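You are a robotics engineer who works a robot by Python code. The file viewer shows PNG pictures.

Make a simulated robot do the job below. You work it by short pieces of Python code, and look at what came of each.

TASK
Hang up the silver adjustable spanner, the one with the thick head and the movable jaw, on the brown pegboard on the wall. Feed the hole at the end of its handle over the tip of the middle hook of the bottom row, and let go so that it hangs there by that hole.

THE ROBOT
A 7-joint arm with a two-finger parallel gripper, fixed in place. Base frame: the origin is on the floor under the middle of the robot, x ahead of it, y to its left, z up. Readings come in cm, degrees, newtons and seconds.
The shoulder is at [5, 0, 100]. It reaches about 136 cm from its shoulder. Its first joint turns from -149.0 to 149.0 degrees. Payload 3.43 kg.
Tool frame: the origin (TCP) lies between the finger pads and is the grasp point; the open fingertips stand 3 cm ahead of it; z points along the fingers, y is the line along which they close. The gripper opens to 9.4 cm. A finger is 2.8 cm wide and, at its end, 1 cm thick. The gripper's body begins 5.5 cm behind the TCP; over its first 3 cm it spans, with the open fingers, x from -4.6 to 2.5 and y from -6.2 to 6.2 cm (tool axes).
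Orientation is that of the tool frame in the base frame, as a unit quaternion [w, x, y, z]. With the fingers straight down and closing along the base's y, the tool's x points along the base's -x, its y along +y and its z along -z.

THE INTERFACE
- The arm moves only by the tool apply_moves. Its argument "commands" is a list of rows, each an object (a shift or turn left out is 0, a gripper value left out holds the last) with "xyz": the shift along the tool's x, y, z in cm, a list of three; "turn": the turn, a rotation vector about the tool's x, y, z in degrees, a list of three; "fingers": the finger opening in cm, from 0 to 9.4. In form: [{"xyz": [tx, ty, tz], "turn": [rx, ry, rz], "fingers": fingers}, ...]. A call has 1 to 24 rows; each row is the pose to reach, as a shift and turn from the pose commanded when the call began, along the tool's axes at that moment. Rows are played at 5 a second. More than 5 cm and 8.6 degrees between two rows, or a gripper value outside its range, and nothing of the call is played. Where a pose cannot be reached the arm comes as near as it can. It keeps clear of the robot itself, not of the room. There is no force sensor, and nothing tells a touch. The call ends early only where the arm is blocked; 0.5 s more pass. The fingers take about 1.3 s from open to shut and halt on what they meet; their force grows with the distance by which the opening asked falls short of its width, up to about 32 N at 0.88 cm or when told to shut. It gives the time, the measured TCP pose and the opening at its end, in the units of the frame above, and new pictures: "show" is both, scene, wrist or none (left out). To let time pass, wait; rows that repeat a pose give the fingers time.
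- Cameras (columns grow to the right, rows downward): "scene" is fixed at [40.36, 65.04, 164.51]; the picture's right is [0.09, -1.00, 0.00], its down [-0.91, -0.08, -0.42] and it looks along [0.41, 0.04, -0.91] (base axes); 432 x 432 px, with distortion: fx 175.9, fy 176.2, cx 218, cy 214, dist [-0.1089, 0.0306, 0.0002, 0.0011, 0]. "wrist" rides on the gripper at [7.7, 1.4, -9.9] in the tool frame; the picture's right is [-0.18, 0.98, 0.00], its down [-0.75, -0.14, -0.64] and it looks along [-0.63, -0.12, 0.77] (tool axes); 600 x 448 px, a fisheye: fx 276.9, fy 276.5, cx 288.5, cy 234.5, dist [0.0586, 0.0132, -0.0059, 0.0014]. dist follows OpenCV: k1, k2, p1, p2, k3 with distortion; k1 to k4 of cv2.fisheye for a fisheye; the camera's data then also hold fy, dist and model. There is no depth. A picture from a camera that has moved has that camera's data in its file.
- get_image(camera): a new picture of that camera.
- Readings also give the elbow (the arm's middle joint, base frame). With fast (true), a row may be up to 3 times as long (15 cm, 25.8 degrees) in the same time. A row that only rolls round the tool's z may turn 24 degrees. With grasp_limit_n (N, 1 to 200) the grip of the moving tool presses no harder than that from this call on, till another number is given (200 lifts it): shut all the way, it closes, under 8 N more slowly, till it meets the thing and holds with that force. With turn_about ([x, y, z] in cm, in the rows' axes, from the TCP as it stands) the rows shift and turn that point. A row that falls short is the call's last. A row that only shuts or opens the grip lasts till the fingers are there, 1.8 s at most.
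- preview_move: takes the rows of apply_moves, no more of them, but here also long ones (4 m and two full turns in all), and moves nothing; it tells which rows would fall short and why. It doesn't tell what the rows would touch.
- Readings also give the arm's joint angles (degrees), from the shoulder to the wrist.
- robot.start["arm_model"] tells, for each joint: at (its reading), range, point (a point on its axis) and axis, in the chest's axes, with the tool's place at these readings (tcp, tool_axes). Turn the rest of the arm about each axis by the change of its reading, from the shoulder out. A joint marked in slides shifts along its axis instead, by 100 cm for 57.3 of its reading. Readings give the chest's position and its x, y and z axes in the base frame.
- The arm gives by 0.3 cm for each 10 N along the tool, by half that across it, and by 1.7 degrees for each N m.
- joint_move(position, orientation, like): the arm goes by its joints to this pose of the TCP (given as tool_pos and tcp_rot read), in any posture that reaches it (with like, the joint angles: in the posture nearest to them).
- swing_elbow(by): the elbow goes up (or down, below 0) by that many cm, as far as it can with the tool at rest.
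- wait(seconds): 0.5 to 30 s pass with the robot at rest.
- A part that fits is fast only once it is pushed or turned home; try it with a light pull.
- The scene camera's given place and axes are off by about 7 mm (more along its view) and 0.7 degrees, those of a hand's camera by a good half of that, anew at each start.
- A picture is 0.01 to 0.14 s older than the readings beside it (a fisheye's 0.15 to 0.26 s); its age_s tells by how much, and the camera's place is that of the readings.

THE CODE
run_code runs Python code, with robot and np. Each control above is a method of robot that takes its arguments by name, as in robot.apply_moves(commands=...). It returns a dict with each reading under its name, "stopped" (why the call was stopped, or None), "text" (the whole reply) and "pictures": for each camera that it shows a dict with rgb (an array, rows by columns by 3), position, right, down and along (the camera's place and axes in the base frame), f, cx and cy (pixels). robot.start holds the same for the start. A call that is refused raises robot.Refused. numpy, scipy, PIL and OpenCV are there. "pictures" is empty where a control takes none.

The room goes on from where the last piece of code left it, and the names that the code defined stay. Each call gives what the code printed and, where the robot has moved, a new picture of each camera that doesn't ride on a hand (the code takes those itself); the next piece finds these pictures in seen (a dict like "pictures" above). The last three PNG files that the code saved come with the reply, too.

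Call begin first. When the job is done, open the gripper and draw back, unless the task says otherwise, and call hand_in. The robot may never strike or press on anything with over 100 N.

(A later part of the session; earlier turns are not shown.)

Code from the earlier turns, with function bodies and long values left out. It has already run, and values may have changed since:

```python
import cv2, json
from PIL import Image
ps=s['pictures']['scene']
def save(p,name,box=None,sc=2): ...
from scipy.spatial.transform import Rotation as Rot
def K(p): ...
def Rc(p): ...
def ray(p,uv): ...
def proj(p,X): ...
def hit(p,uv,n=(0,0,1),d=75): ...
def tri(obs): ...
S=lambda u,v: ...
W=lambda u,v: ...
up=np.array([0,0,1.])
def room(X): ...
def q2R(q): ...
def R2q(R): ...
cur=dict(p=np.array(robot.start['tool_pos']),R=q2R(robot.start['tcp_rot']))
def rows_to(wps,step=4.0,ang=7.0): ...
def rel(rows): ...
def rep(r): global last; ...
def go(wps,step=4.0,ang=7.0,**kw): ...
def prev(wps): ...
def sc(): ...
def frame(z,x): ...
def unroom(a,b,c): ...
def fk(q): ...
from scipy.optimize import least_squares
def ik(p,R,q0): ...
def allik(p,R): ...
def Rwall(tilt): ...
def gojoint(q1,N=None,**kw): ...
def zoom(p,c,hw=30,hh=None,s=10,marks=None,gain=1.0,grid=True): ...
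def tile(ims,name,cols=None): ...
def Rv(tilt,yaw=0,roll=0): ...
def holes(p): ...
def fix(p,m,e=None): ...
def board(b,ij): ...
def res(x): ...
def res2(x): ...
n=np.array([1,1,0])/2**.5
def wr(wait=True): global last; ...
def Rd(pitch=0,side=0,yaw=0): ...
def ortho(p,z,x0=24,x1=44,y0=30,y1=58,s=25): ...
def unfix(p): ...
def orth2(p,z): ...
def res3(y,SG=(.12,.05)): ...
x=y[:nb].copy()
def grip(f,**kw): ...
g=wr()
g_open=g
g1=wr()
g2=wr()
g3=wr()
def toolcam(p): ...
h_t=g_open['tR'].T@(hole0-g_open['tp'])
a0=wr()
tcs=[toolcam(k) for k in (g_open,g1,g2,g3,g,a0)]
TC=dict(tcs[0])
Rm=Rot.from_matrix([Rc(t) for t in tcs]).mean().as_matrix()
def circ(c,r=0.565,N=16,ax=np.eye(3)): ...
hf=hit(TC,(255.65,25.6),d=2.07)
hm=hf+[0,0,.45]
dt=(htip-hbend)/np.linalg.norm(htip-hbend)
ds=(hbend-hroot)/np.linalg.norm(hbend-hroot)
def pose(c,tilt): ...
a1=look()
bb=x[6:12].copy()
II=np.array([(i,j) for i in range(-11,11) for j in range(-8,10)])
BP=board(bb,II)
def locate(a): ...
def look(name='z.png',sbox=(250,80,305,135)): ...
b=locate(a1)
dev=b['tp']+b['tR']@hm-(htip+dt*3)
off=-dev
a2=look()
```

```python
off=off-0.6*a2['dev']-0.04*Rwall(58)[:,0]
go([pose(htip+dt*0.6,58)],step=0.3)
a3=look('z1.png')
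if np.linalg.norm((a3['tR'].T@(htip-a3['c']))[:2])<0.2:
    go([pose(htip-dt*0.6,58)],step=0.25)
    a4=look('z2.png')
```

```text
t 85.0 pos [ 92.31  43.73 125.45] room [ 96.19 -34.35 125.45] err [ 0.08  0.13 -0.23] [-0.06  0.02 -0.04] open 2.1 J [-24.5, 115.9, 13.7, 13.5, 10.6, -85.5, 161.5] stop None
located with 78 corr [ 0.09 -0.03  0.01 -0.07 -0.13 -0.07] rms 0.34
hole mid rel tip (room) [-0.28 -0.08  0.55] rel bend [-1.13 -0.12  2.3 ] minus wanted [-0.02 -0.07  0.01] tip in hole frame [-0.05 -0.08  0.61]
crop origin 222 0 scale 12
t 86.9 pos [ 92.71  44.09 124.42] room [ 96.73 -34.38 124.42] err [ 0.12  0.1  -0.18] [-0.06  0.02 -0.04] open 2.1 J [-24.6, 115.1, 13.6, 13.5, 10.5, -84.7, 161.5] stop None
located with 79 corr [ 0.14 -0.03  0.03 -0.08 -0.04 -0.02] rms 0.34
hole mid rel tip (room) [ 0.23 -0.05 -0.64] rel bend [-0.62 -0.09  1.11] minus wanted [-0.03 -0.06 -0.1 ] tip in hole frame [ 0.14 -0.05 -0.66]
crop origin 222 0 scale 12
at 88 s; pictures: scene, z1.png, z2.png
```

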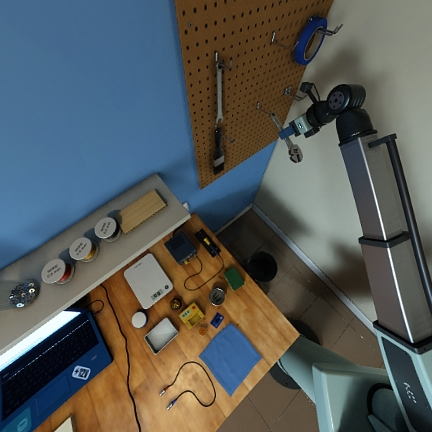

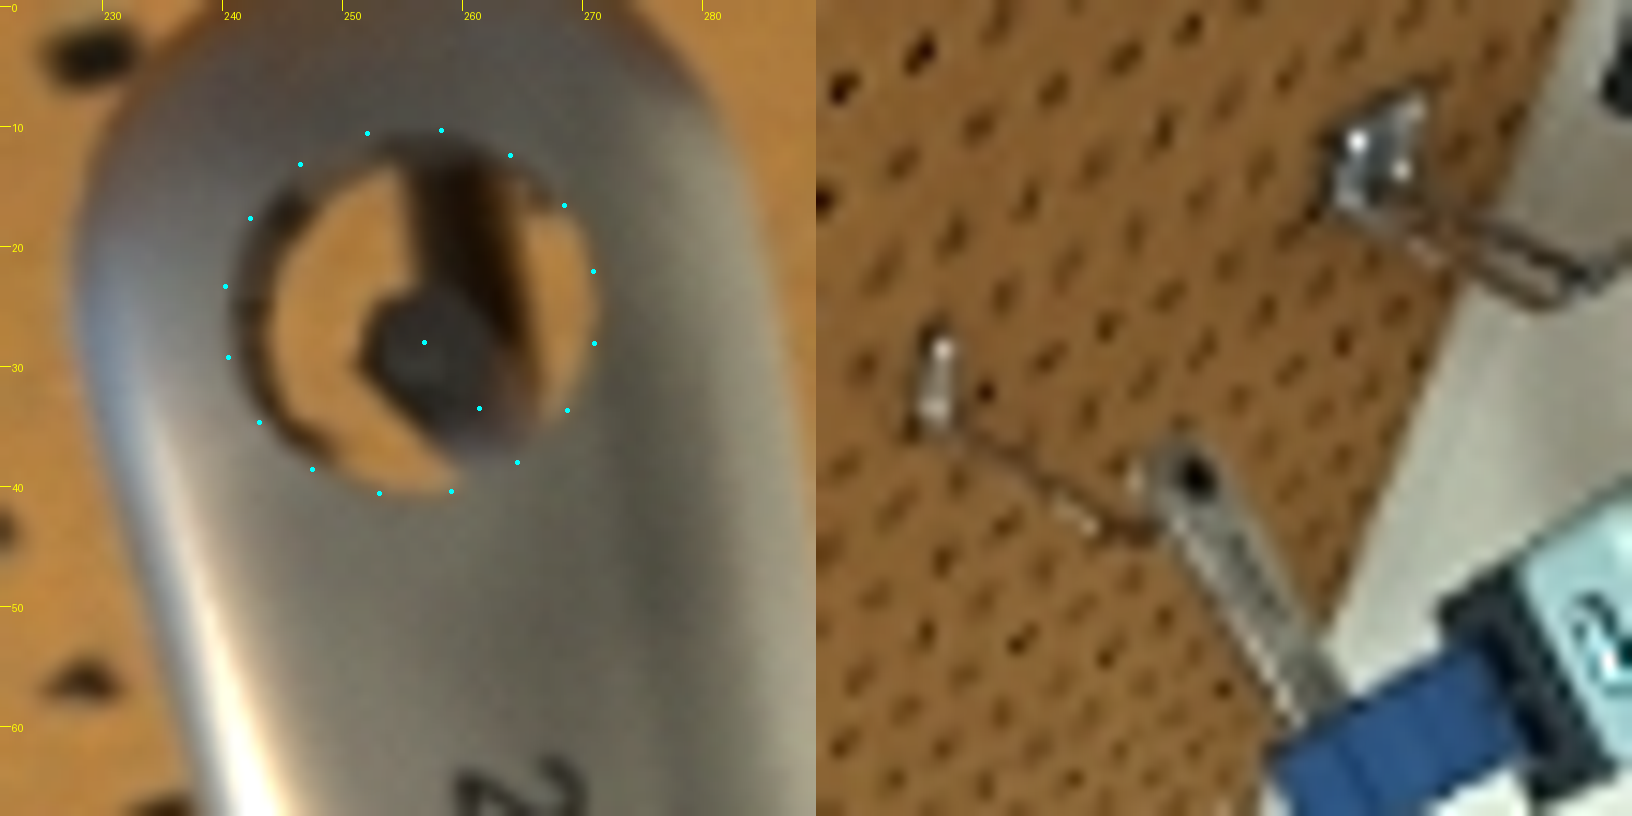

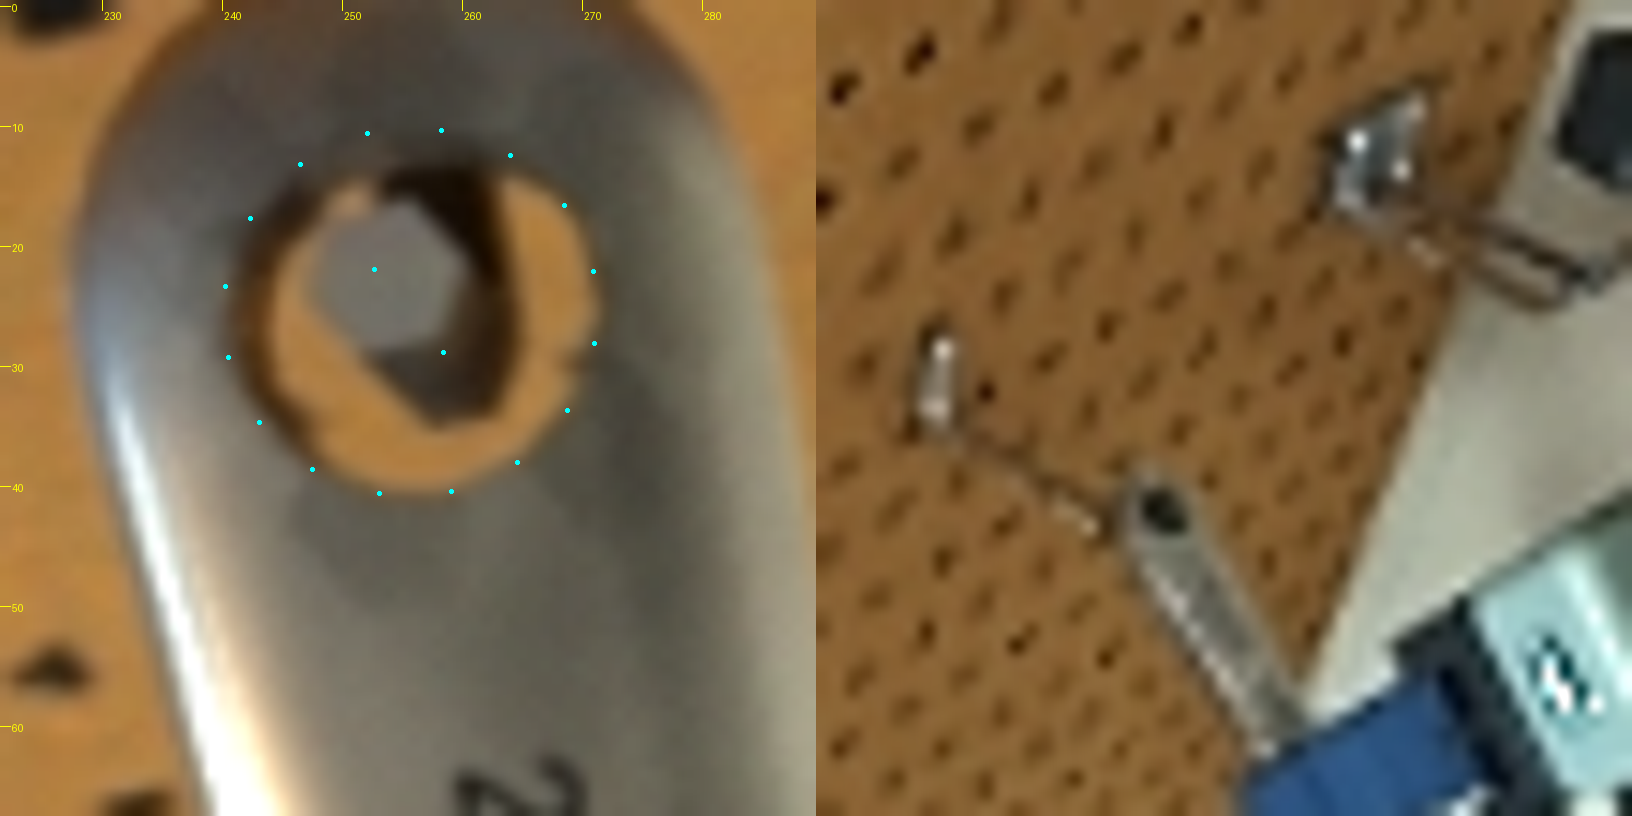

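```python
Lt=np.linalg.norm(htip-hbend)
def wire(s): return hbend-dt*s if s<0 else hbend-ds*s   # s<0 on the tip, s>0 on the shaft
WP=np.array([wire(s) for s in np.arange(-Lt,6.8,0.02)])
def clear(c,tilt):
    P=(WP-c)@Rwall(tilt); r=np.hypot(P[:,0],P[:,1]); dx=0.575-r; dz=abs(P[:,2])-0.45
    d=np.where(dz<=0,dx,np.where(dx>0,np.hypot(dx,dz),dz)); return d.min()-0.225
def plan_s(s):
    tilt=np.interp(s,[-1.2,-0.6,0,0.6,1.2,2.0],[58,50,34,18,8,3]); X=Rwall(tilt)[:,0]
    o=max(np.arange(-.4,.4,.01),key=lambda o:clear(wire(s)+o*X,tilt)); c=wire(s)+o*X
    return c,tilt,clear(c,tilt)
for s in np.arange(-1.2,2.1,.3): c,t,cl=plan_s(s); print(round(s,1),room(c-hbend),round(t),round(cl,2))
off=off-0.7*a4['dev']
go([pose(*plan_s(s)[:2]) for s in np.arange(-1.2,-0.55,0.075)],step=.5,ang=2)
a5=look('z1.png')
```

```text
-1.2 [-0.52 -0.02  1.08] 58 0.3
-0.9 [-0.39 -0.02  0.81] 54 0.26
-0.6 [-0.26 -0.01  0.54] 50 0.22
-0.3 [-0.1  -0.01  0.31] 42 0.18
0.0 [ 0.1  -0.    0.14] 34 0.18
0.3 [0.32 0.   0.03] 26 0.18
0.6 [ 0.6   0.01 -0.04] 18 0.22
0.9 [ 0.9   0.01 -0.05] 13 0.27
1.2 [ 1.2   0.01 -0.07] 8 0.31
1.5 [ 1.5   0.01 -0.09] 6 0.33
1.8 [ 1.8   0.02 -0.11] 4 0.34
t 89.8 pos [ 93.16  44.77 122.65] room [ 97.53 -34.22 122.65] err [ 0.12  0.25 -0.28] [ 0.06  0.28 -0.08] open 2.1 J [-24.3, 113.7, 12.8, 12.7, 13.7, -75.6, 160.4] stop None
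located with 98 corr [ 0.03 -0.01 -0.02 -0.03 -0.05  0.03] rms 0.38
hole mid rel tip (room) [ 0.5   0.02 -1.18] rel bend [-0.35 -0.01  0.57] minus wanted [-0.08 -0.    0.03] tip in hole frame [ 0.38  0.02 -1.22]
crop origin 222 0 scale 12
at 90 s; pictures: scene, z1.png
```

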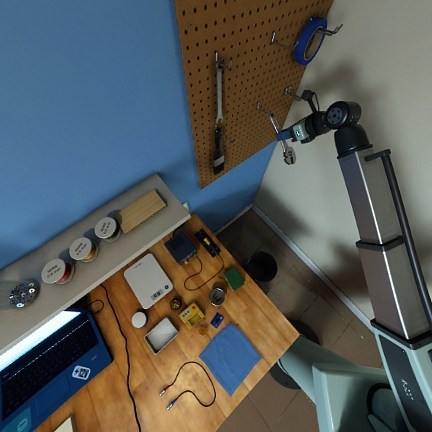

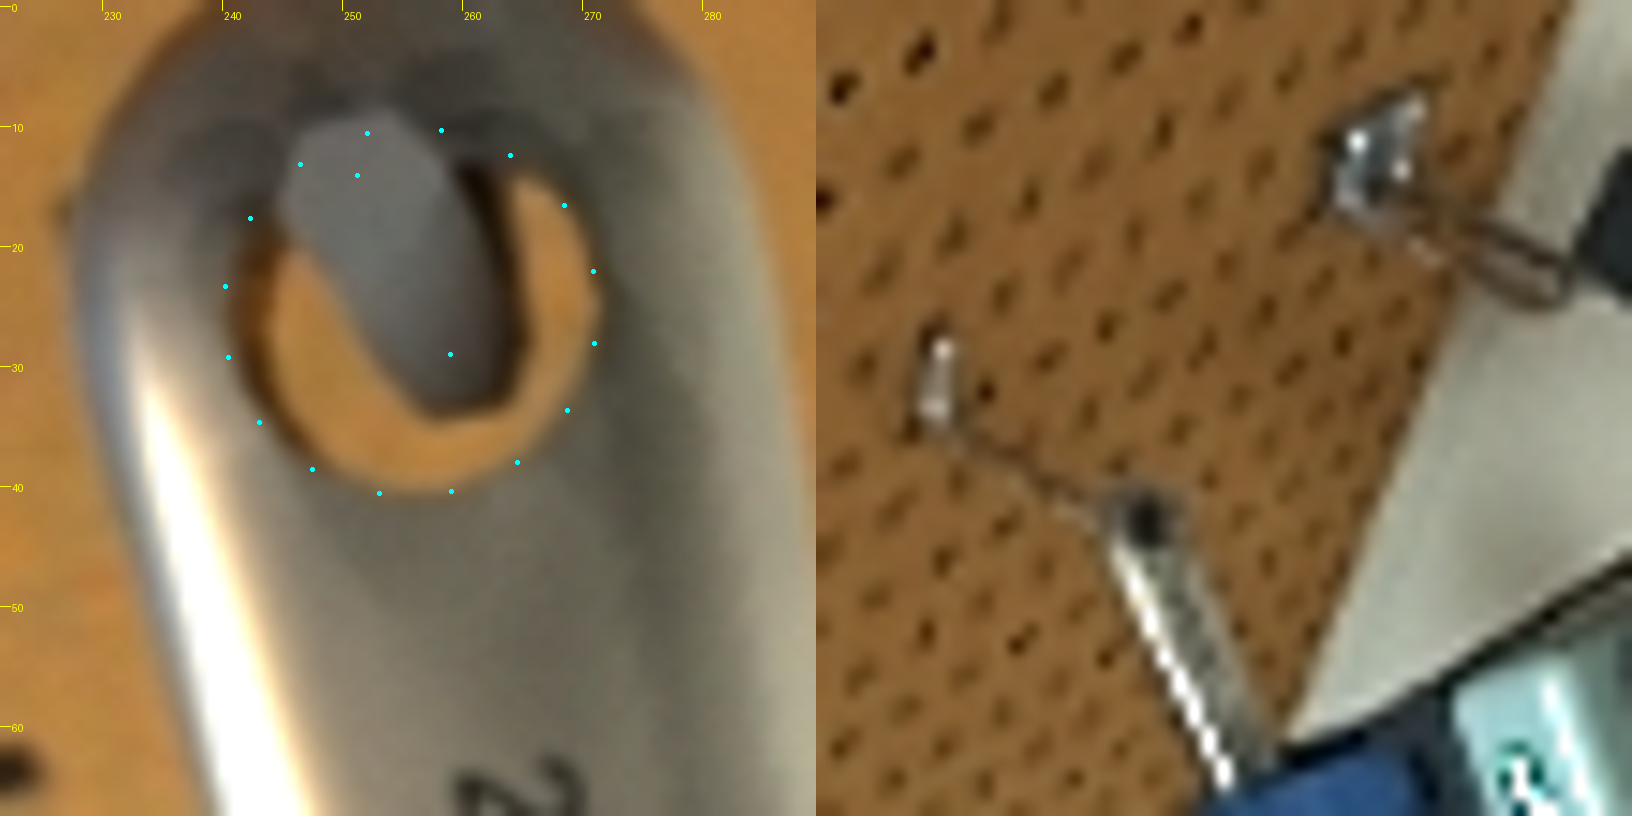

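```python
off=off-0.6*a5['dev']
go([pose(*plan_s(s)[:2]) for s in np.arange(-0.6,0.01,0.04)],step=.5,ang=2)
a6=look('z1.png')
```

```text
t 93.8 pos [ 94.12  45.95 120.45] room [ 99.04 -34.06 120.45] err [ 0.    0.34 -0.1 ] [-0.17 -0.05 -0.09] open 2.1 J [-23.8, 110.5, 11.6, 11.5, 20.4, -58.1, 156.7] stop None
located with 113 corr [-0.    0.05  0.01  0.04 -0.11 -0.09] rms 0.41
hole mid rel tip (room) [ 0.9   0.11 -1.59] rel bend [0.05 0.07 0.16] minus wanted [-0.05  0.07  0.02] tip in hole frame [ 0.82  0.12 -1.63]
crop origin 222 0 scale 12
at 94 s; pictures: scene, z1.png
```

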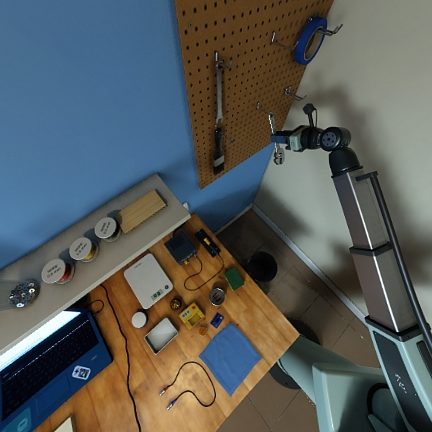

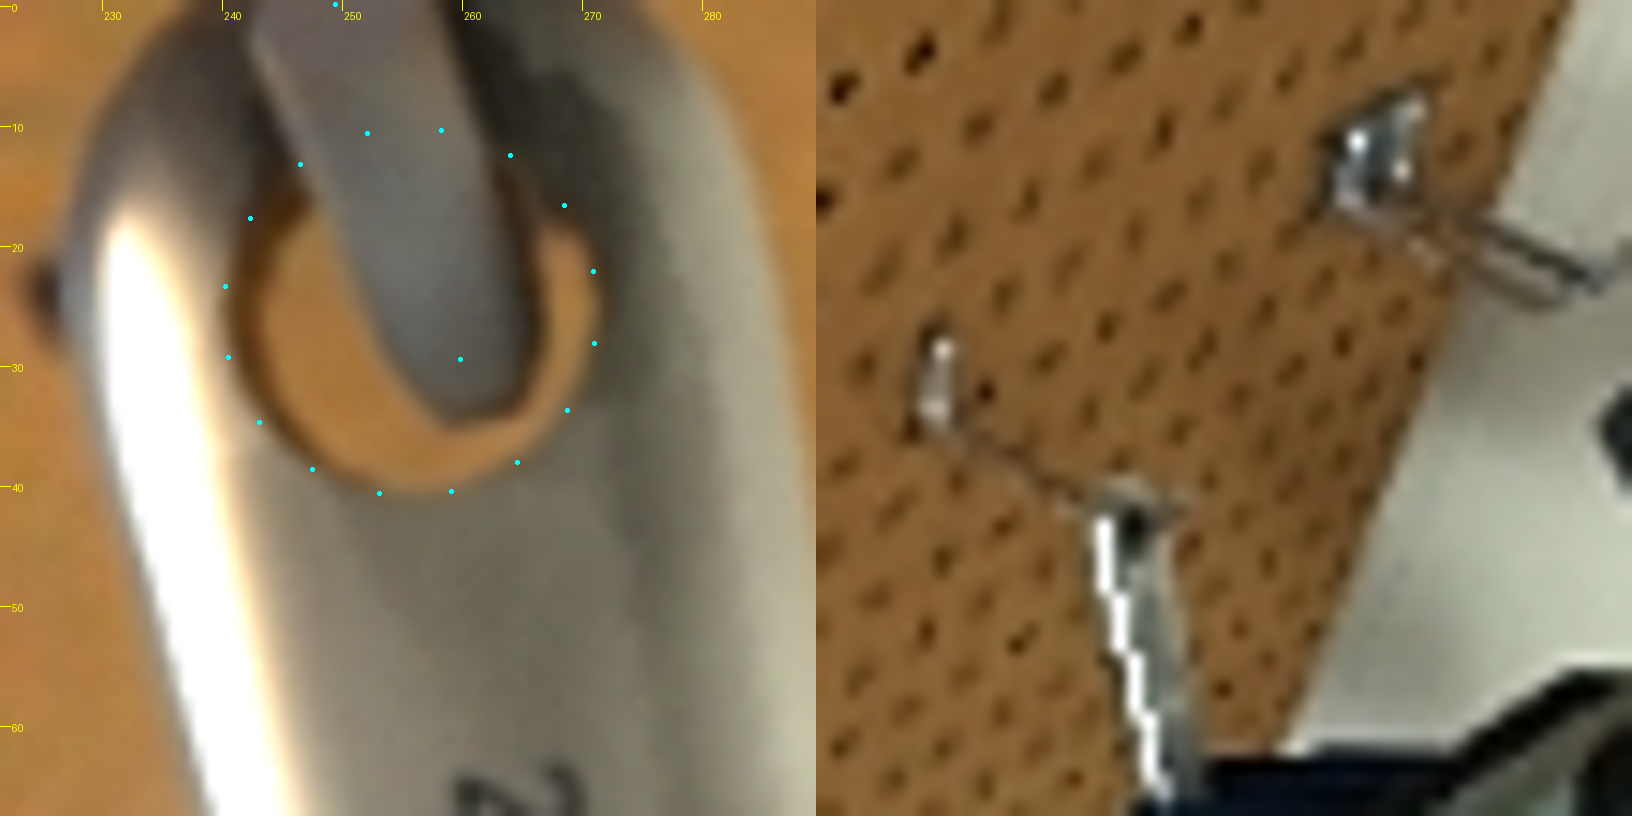

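```python
off=off-0.7*a6['dev']
go([pose(*plan_s(s)[:2]) for s in np.arange(0.0,0.61,0.04)],step=.5,ang=2)
a7=look('z1.png')
if np.linalg.norm(a7['dev'])<0.2:
    off=off-0.7*a7['dev']
    go([pose(*plan_s(s)[:2]) for s in np.arange(0.6,2.01,0.07)],step=.5,ang=2)
    a8=look('z2.png')
```

```text
t 97.9 pos [ 95.72  47.37 118.64] room [101.18 -34.19 118.64] err [ 0.05  0.26 -0.15] [-0.05 -0.38 -0.13] open 2.1 J [-23.7, 106.5, 11.0, 10.8, 32.0, -40.6, 147.5] stop None
located with 111 corr [-0.03 -0.06 -0.03  0.1  -0.16  0.15] rms 0.45
hole mid rel tip (room) [ 1.55 -0.01 -1.77] rel bend [ 0.7  -0.05 -0.02] minus wanted [ 0.1  -0.05  0.02] tip in hole frame [ 1.19 -0.01 -2.03]
crop origin 222 0 scale 12
t 103.2 pos [ 97.96  49.63 117.49] room [104.36 -34.17 117.49] err [ 0.07  0.24 -0.19] [-0.01 -0.28 -0.31] open 2.1 J [-24.2, 102.2, 11.1, 10.9, 54.5, -25.7, 126.9] stop None
located with 109 corr [ 0.08 -0.05 -0.14 -0.03 -0.07  0.08] rms 0.5
hole mid rel tip (room) [ 2.84  0.05 -1.91] rel bend [ 1.99  0.01 -0.16] minus wanted [-0.   -0.01 -0.04] tip in hole frame [ 1.75  0.06 -2.94]
crop origin 222 0 scale 12
at 104 s; pictures: scene, z1.png, z2.png
```

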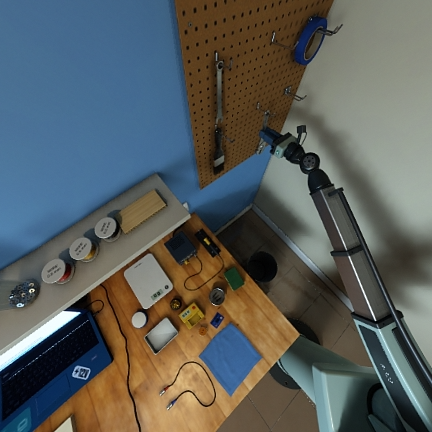

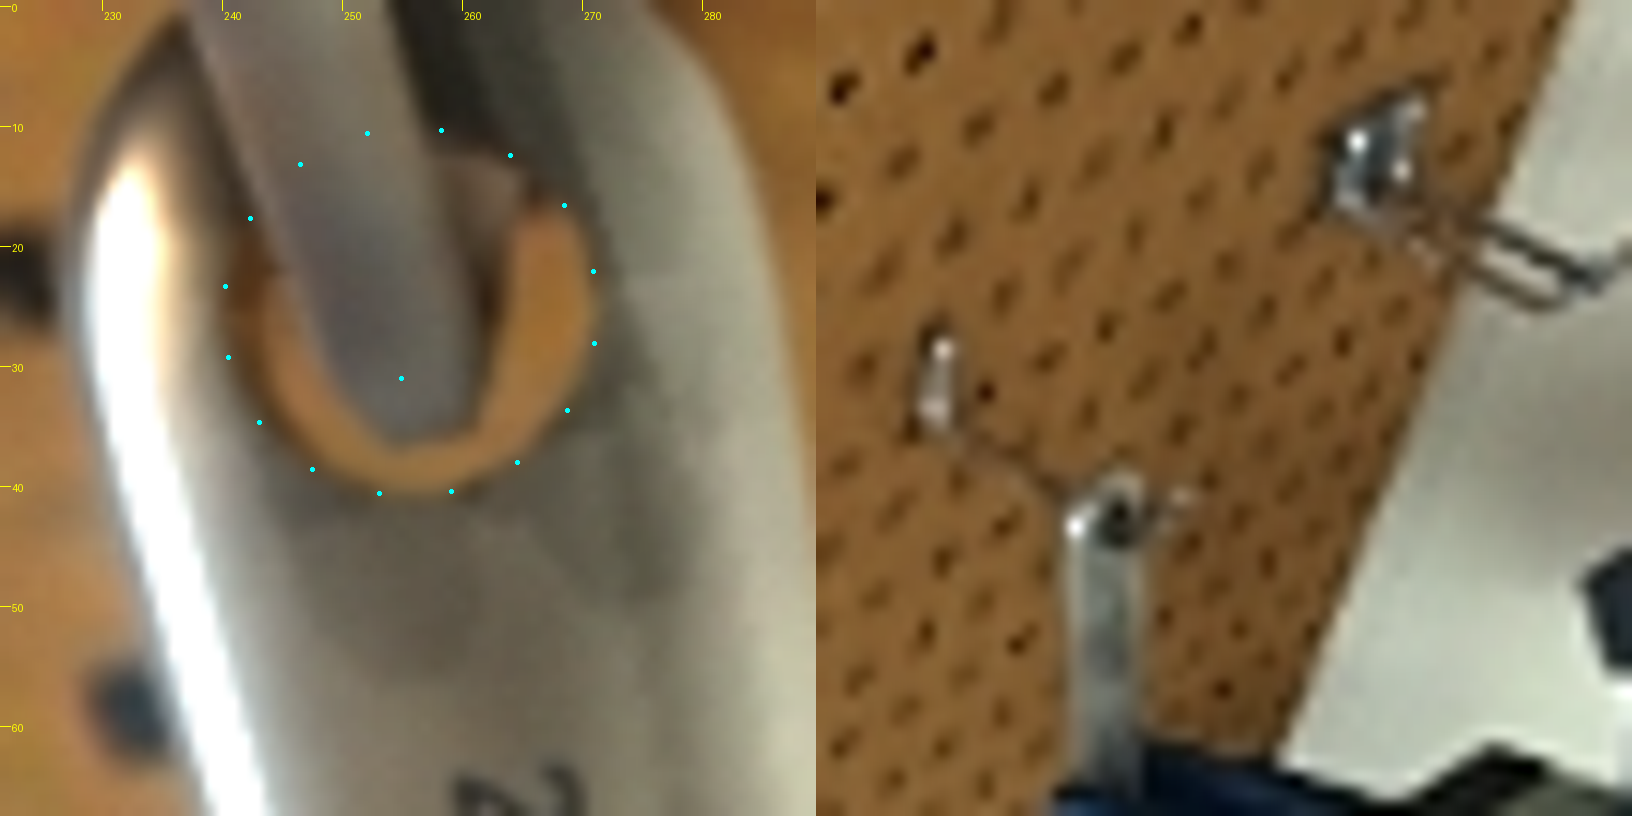

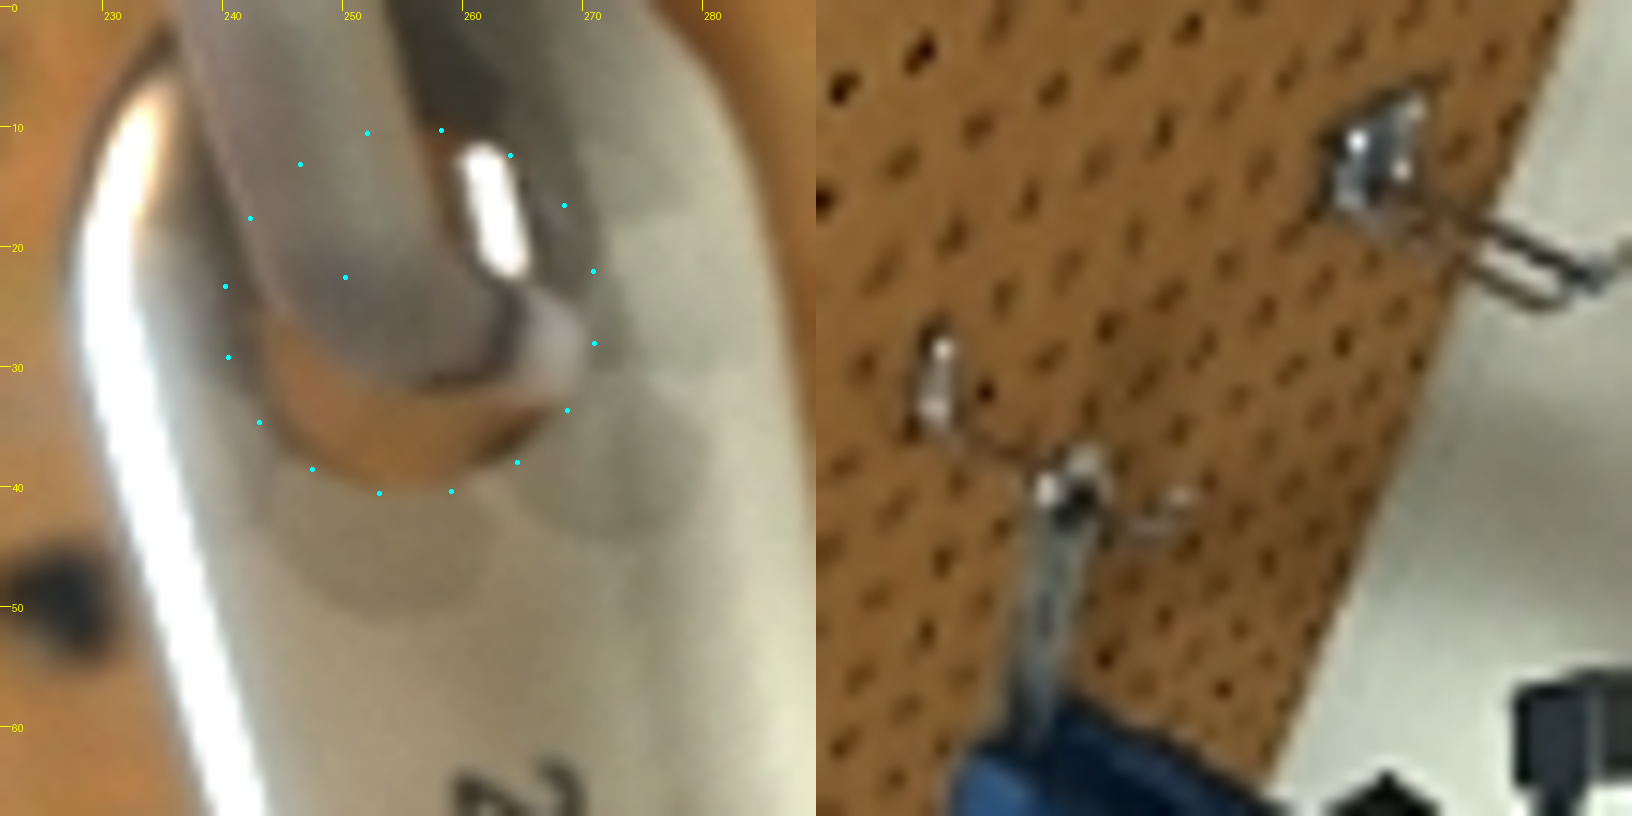

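```python
off=off-0.5*a8['dev']
go([pose(wire(4.3),1)],step=.2,ang=1)
a9=look('z1.png')
off=off-0.8*a9['dev']
go([pose(wire(4.3)-up*0.3,1)],step=.1,ang=1)
a10=look('z2.png')
```

```text
t 106.6 pos [ 99.98  51.41 117.3 ] room [107.05 -34.34 117.3 ] err [ 0.3   0.19 -0.17] [-0.11 -0.28 -0.34] open 2.1 J [-24.8, 101.3, 11.7, 11.6, 59.2, -23.6, 122.2] stop None
located with 87 corr [ 0.14 -0.05  0.07 -0.01 -0.08  0.03] rms 0.5
hole mid rel tip (room) [ 5.21 -0.03 -2.01] rel bend [ 4.36 -0.07 -0.26] minus wanted [ 0.07 -0.11 -0.  ] tip in hole frame [ 1.9  -0.02 -5.25]
crop origin 222 0 scale 12
t 108.3 pos [ 99.71  51.42 116.9 ] room [106.87 -34.15 116.9 ] err [ 0.13  0.17 -0.27] [-0.18 -0.13  0.03] open 2.1 J [-24.9, 101.1, 11.7, 11.5, 59.6, -23.2, 122.2] stop None
located with 84 corr [ 0.05  0.01  0.15 -0.03 -0.22  0.11] rms 0.49
hole mid rel tip (room) [ 5.16  0.07 -2.34] rel bend [ 4.31  0.04 -0.59] minus wanted [ 0.02 -0.01 -0.03] tip in hole frame [ 2.25  0.08 -5.2 ]
crop origin 222 0 scale 12
at 109 s; pictures: scene, z1.png, z2.png
```

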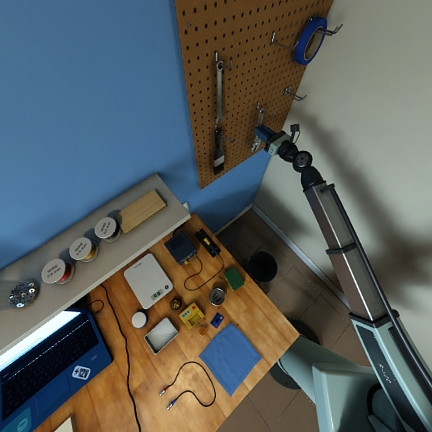

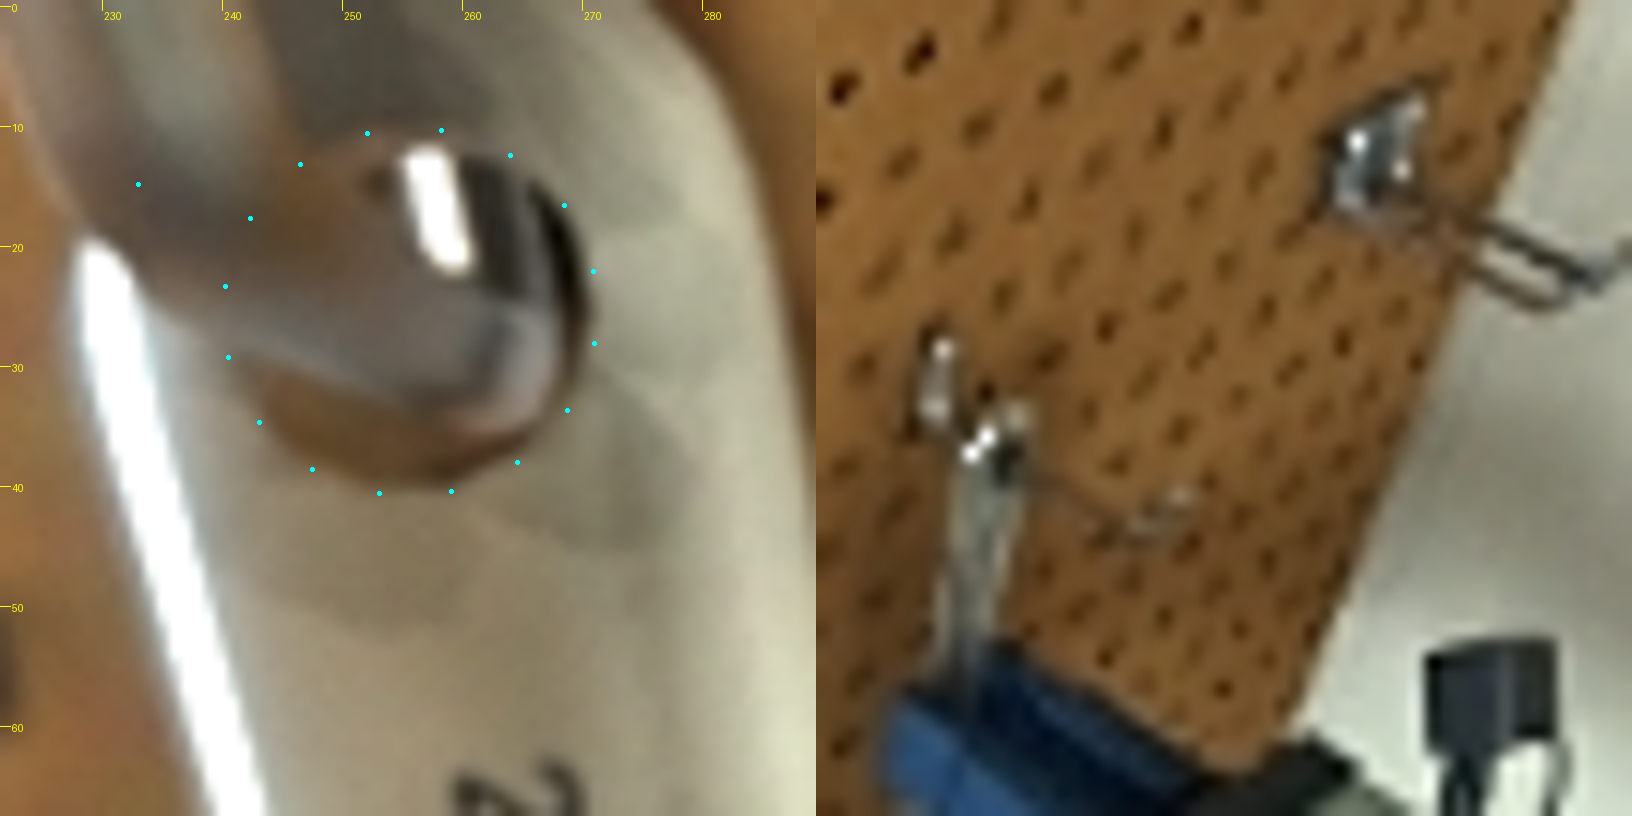

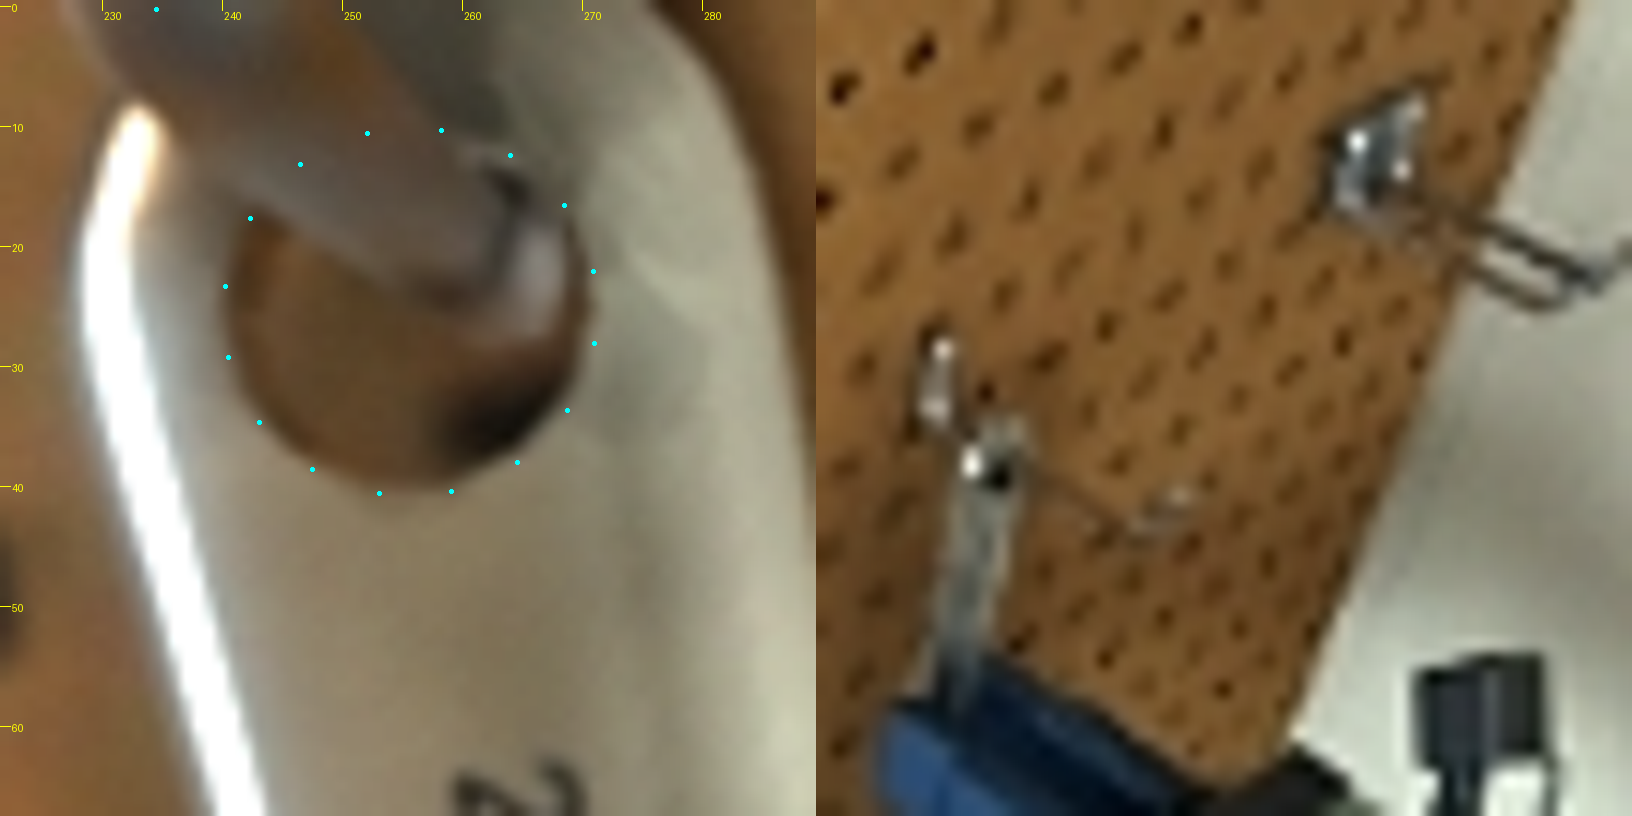

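```python
grip(2.7); robot.wait(seconds=1); grip(4.0); grip(7.0); robot.wait(seconds=1.5)
a11=wr(); save(a11,'w.png')
```

```text
t 109.7 pos [ 99.73  51.62 116.76] room [107.02 -34.02 116.76] err [ 0.15  0.37 -0.41] [-0.28 -0.02  0.08] open 2.68 J [-25.0, 101.0, 11.7, 11.5, 59.7, -23.1, 122.1] stop None
t 111.5 pos [ 99.74  51.62 116.76] room [107.03 -34.03 116.76] err [ 0.16  0.37 -0.41] [-0.21 -0.05 -0.  ] open 4.0 J [-24.9, 101.0, 11.7, 11.5, 59.7, -23.1, 122.0] stop None
t 112.5 pos [ 99.73  51.61 116.77] room [107.01 -34.03 116.77] err [ 0.15  0.36 -0.4 ] [ 0.33 -0.13  0.03] open 6.97 J [-24.8, 101.0, 11.7, 11.5, 60.5, -23.6, 121.3] stop None
at 115 s; pictures: scene, w.png
```

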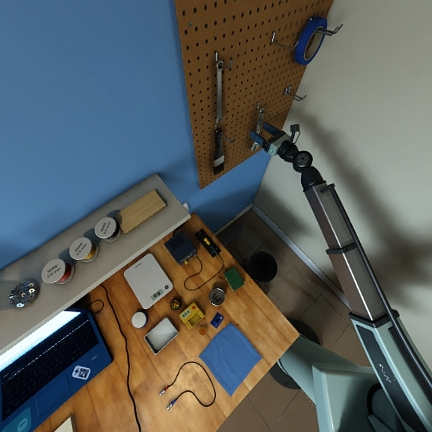

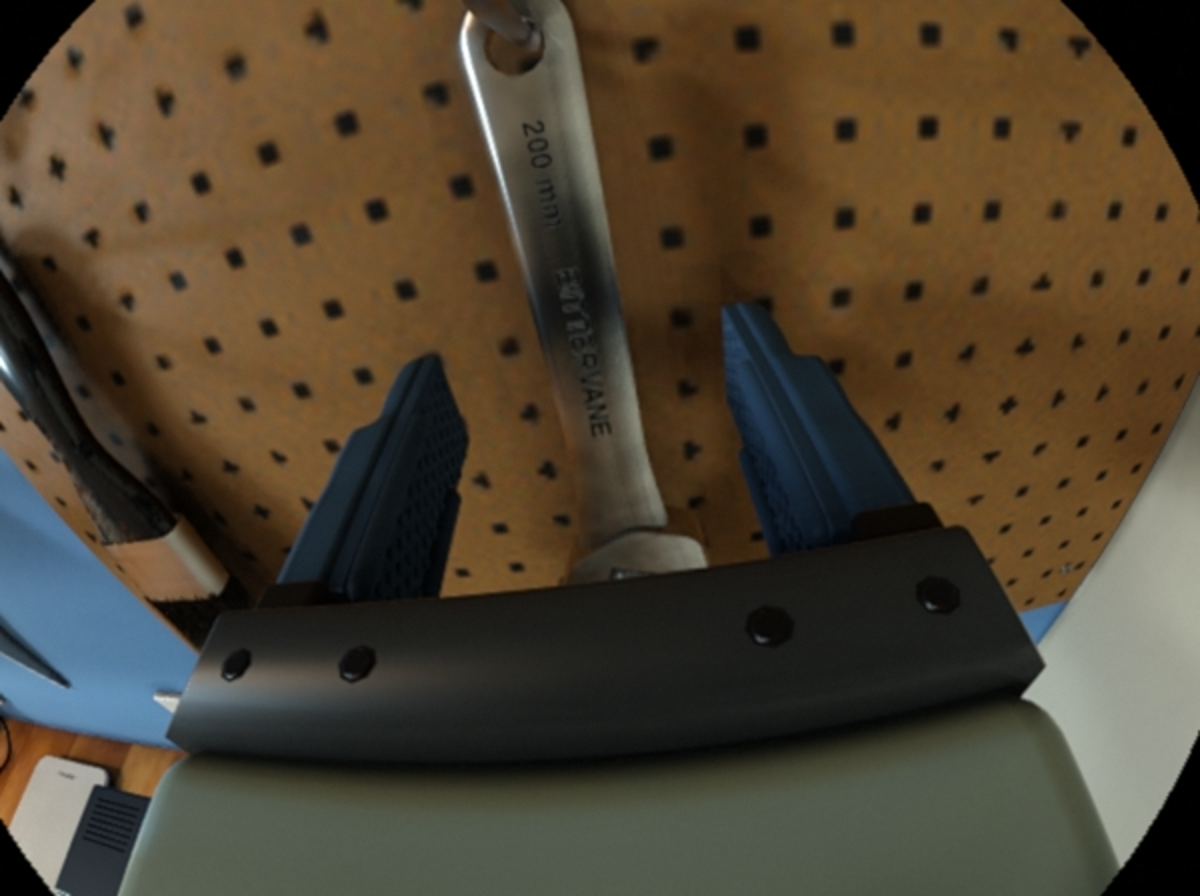

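```python
go([(cur['p']-n*6,cur['R'])],step=1)
grip(9.4)
go([(cur['p']-n*10,cur['R']),(unroom(88,-43,120),Rv(0,15))],step=2.5,ang=4)
robot.wait(seconds=6)
f1=wr(); robot.wait(seconds=2); f2=wr(); save(f2,'w.png')
print('change',np.abs(cv2.GaussianBlur(f1['rgb'],(0,0),1).astype(int)-cv2.GaussianBlur(f2['rgb'],(0,0),1))[30:280,220:360].max())
zoom(f2,proj(f2,wire(3)),hw=50,s=8,gain=1.4,grid=False).save('z.png')
sf=sc(); tile([Image.fromarray(k['rgb']).resize((864,864),Image.BICUBIC) for k in (ps,sf)],'s.png')
```

```text
t 116.4 pos [ 95.35  47.23 116.87] room [100.82 -34.03 116.87] err [ 0.01  0.22 -0.3 ] [ 0.15 -0.05 -0.  ] open 6.97 J [-23.4, 101.7, 10.0, 9.9, 60.9, -25.2, 121.2] stop None
t 117.4 pos [ 95.37  47.32 116.87] room [100.9  -33.98 116.87] err [ 0.03  0.31 -0.3 ] [-0.18 -0.13  0.03] open 9.36 J [-23.6, 101.7, 10.0, 9.9, 60.1, -24.6, 122.0] stop None
t 120.1 pos [ 92.68  32.18 119.73] room [ 88.29 -42.78 119.73] err [ 0.05  0.36 -0.27] [-0.2  -0.18  0.01] open 9.36 J [-10.9, 104.0, 9.1, 8.9, 77.7, -50.5, 108.6] stop None
change 12
crop origin 201 9 scale 8
at 129 s; pictures: scene, w.png, z.png, s.png
```

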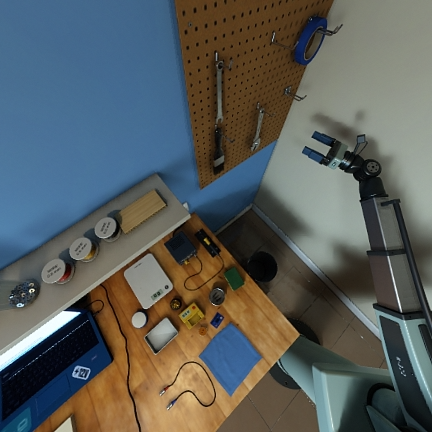

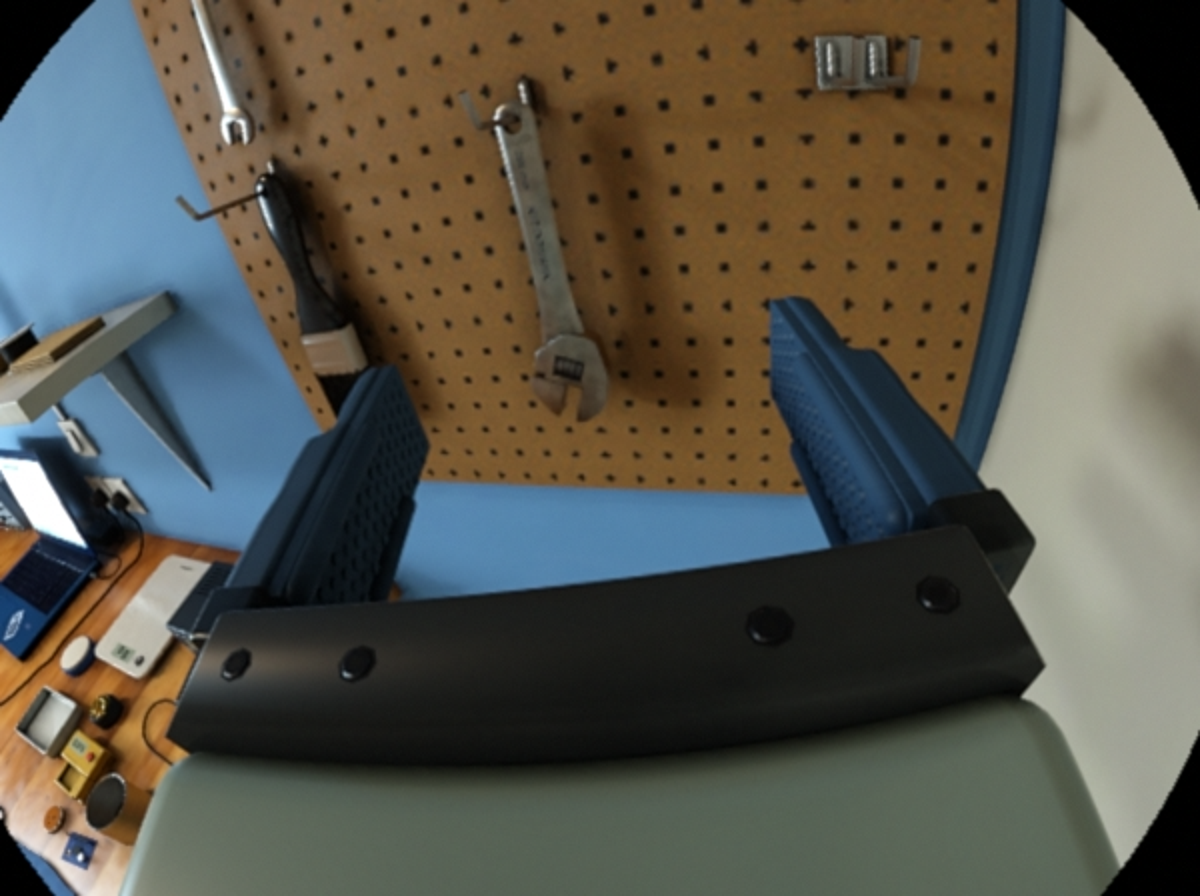

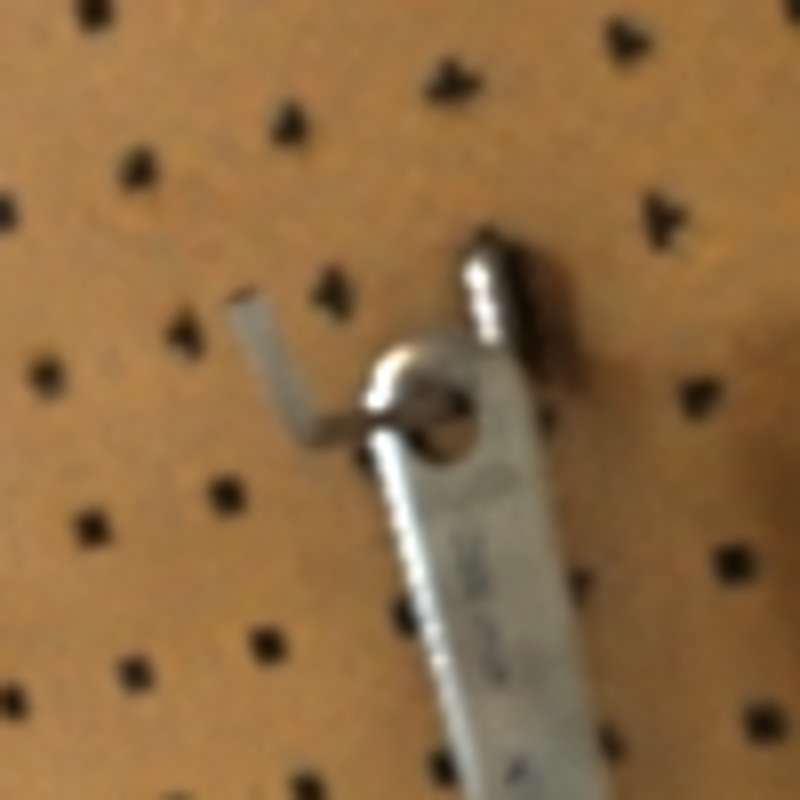

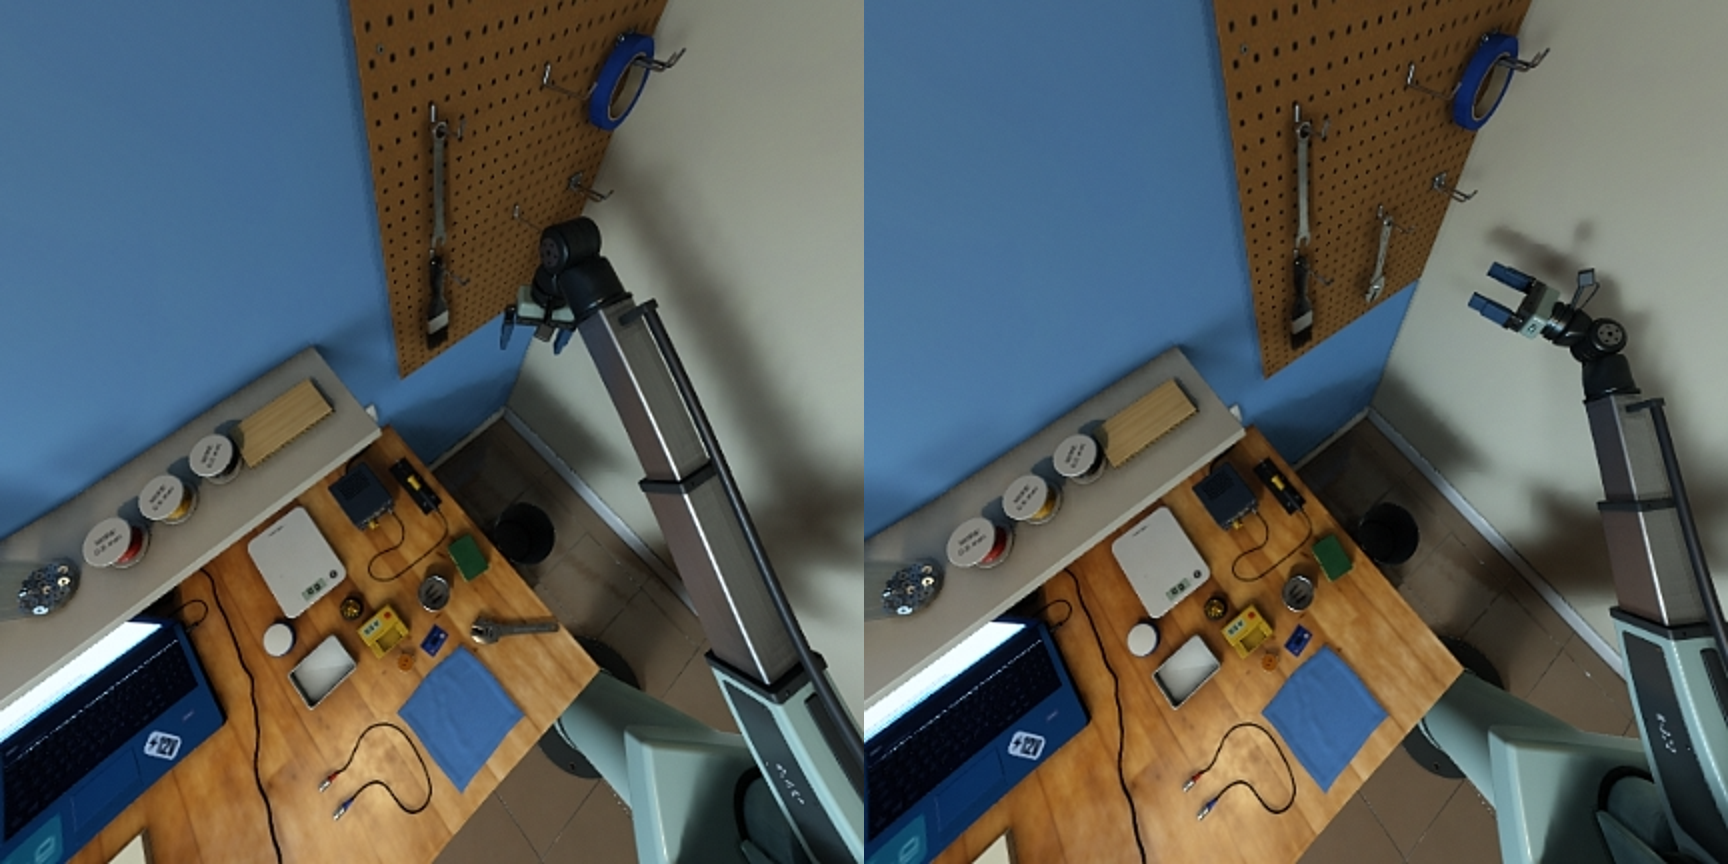

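Request:
hand_in()

```text
Handed in.
```

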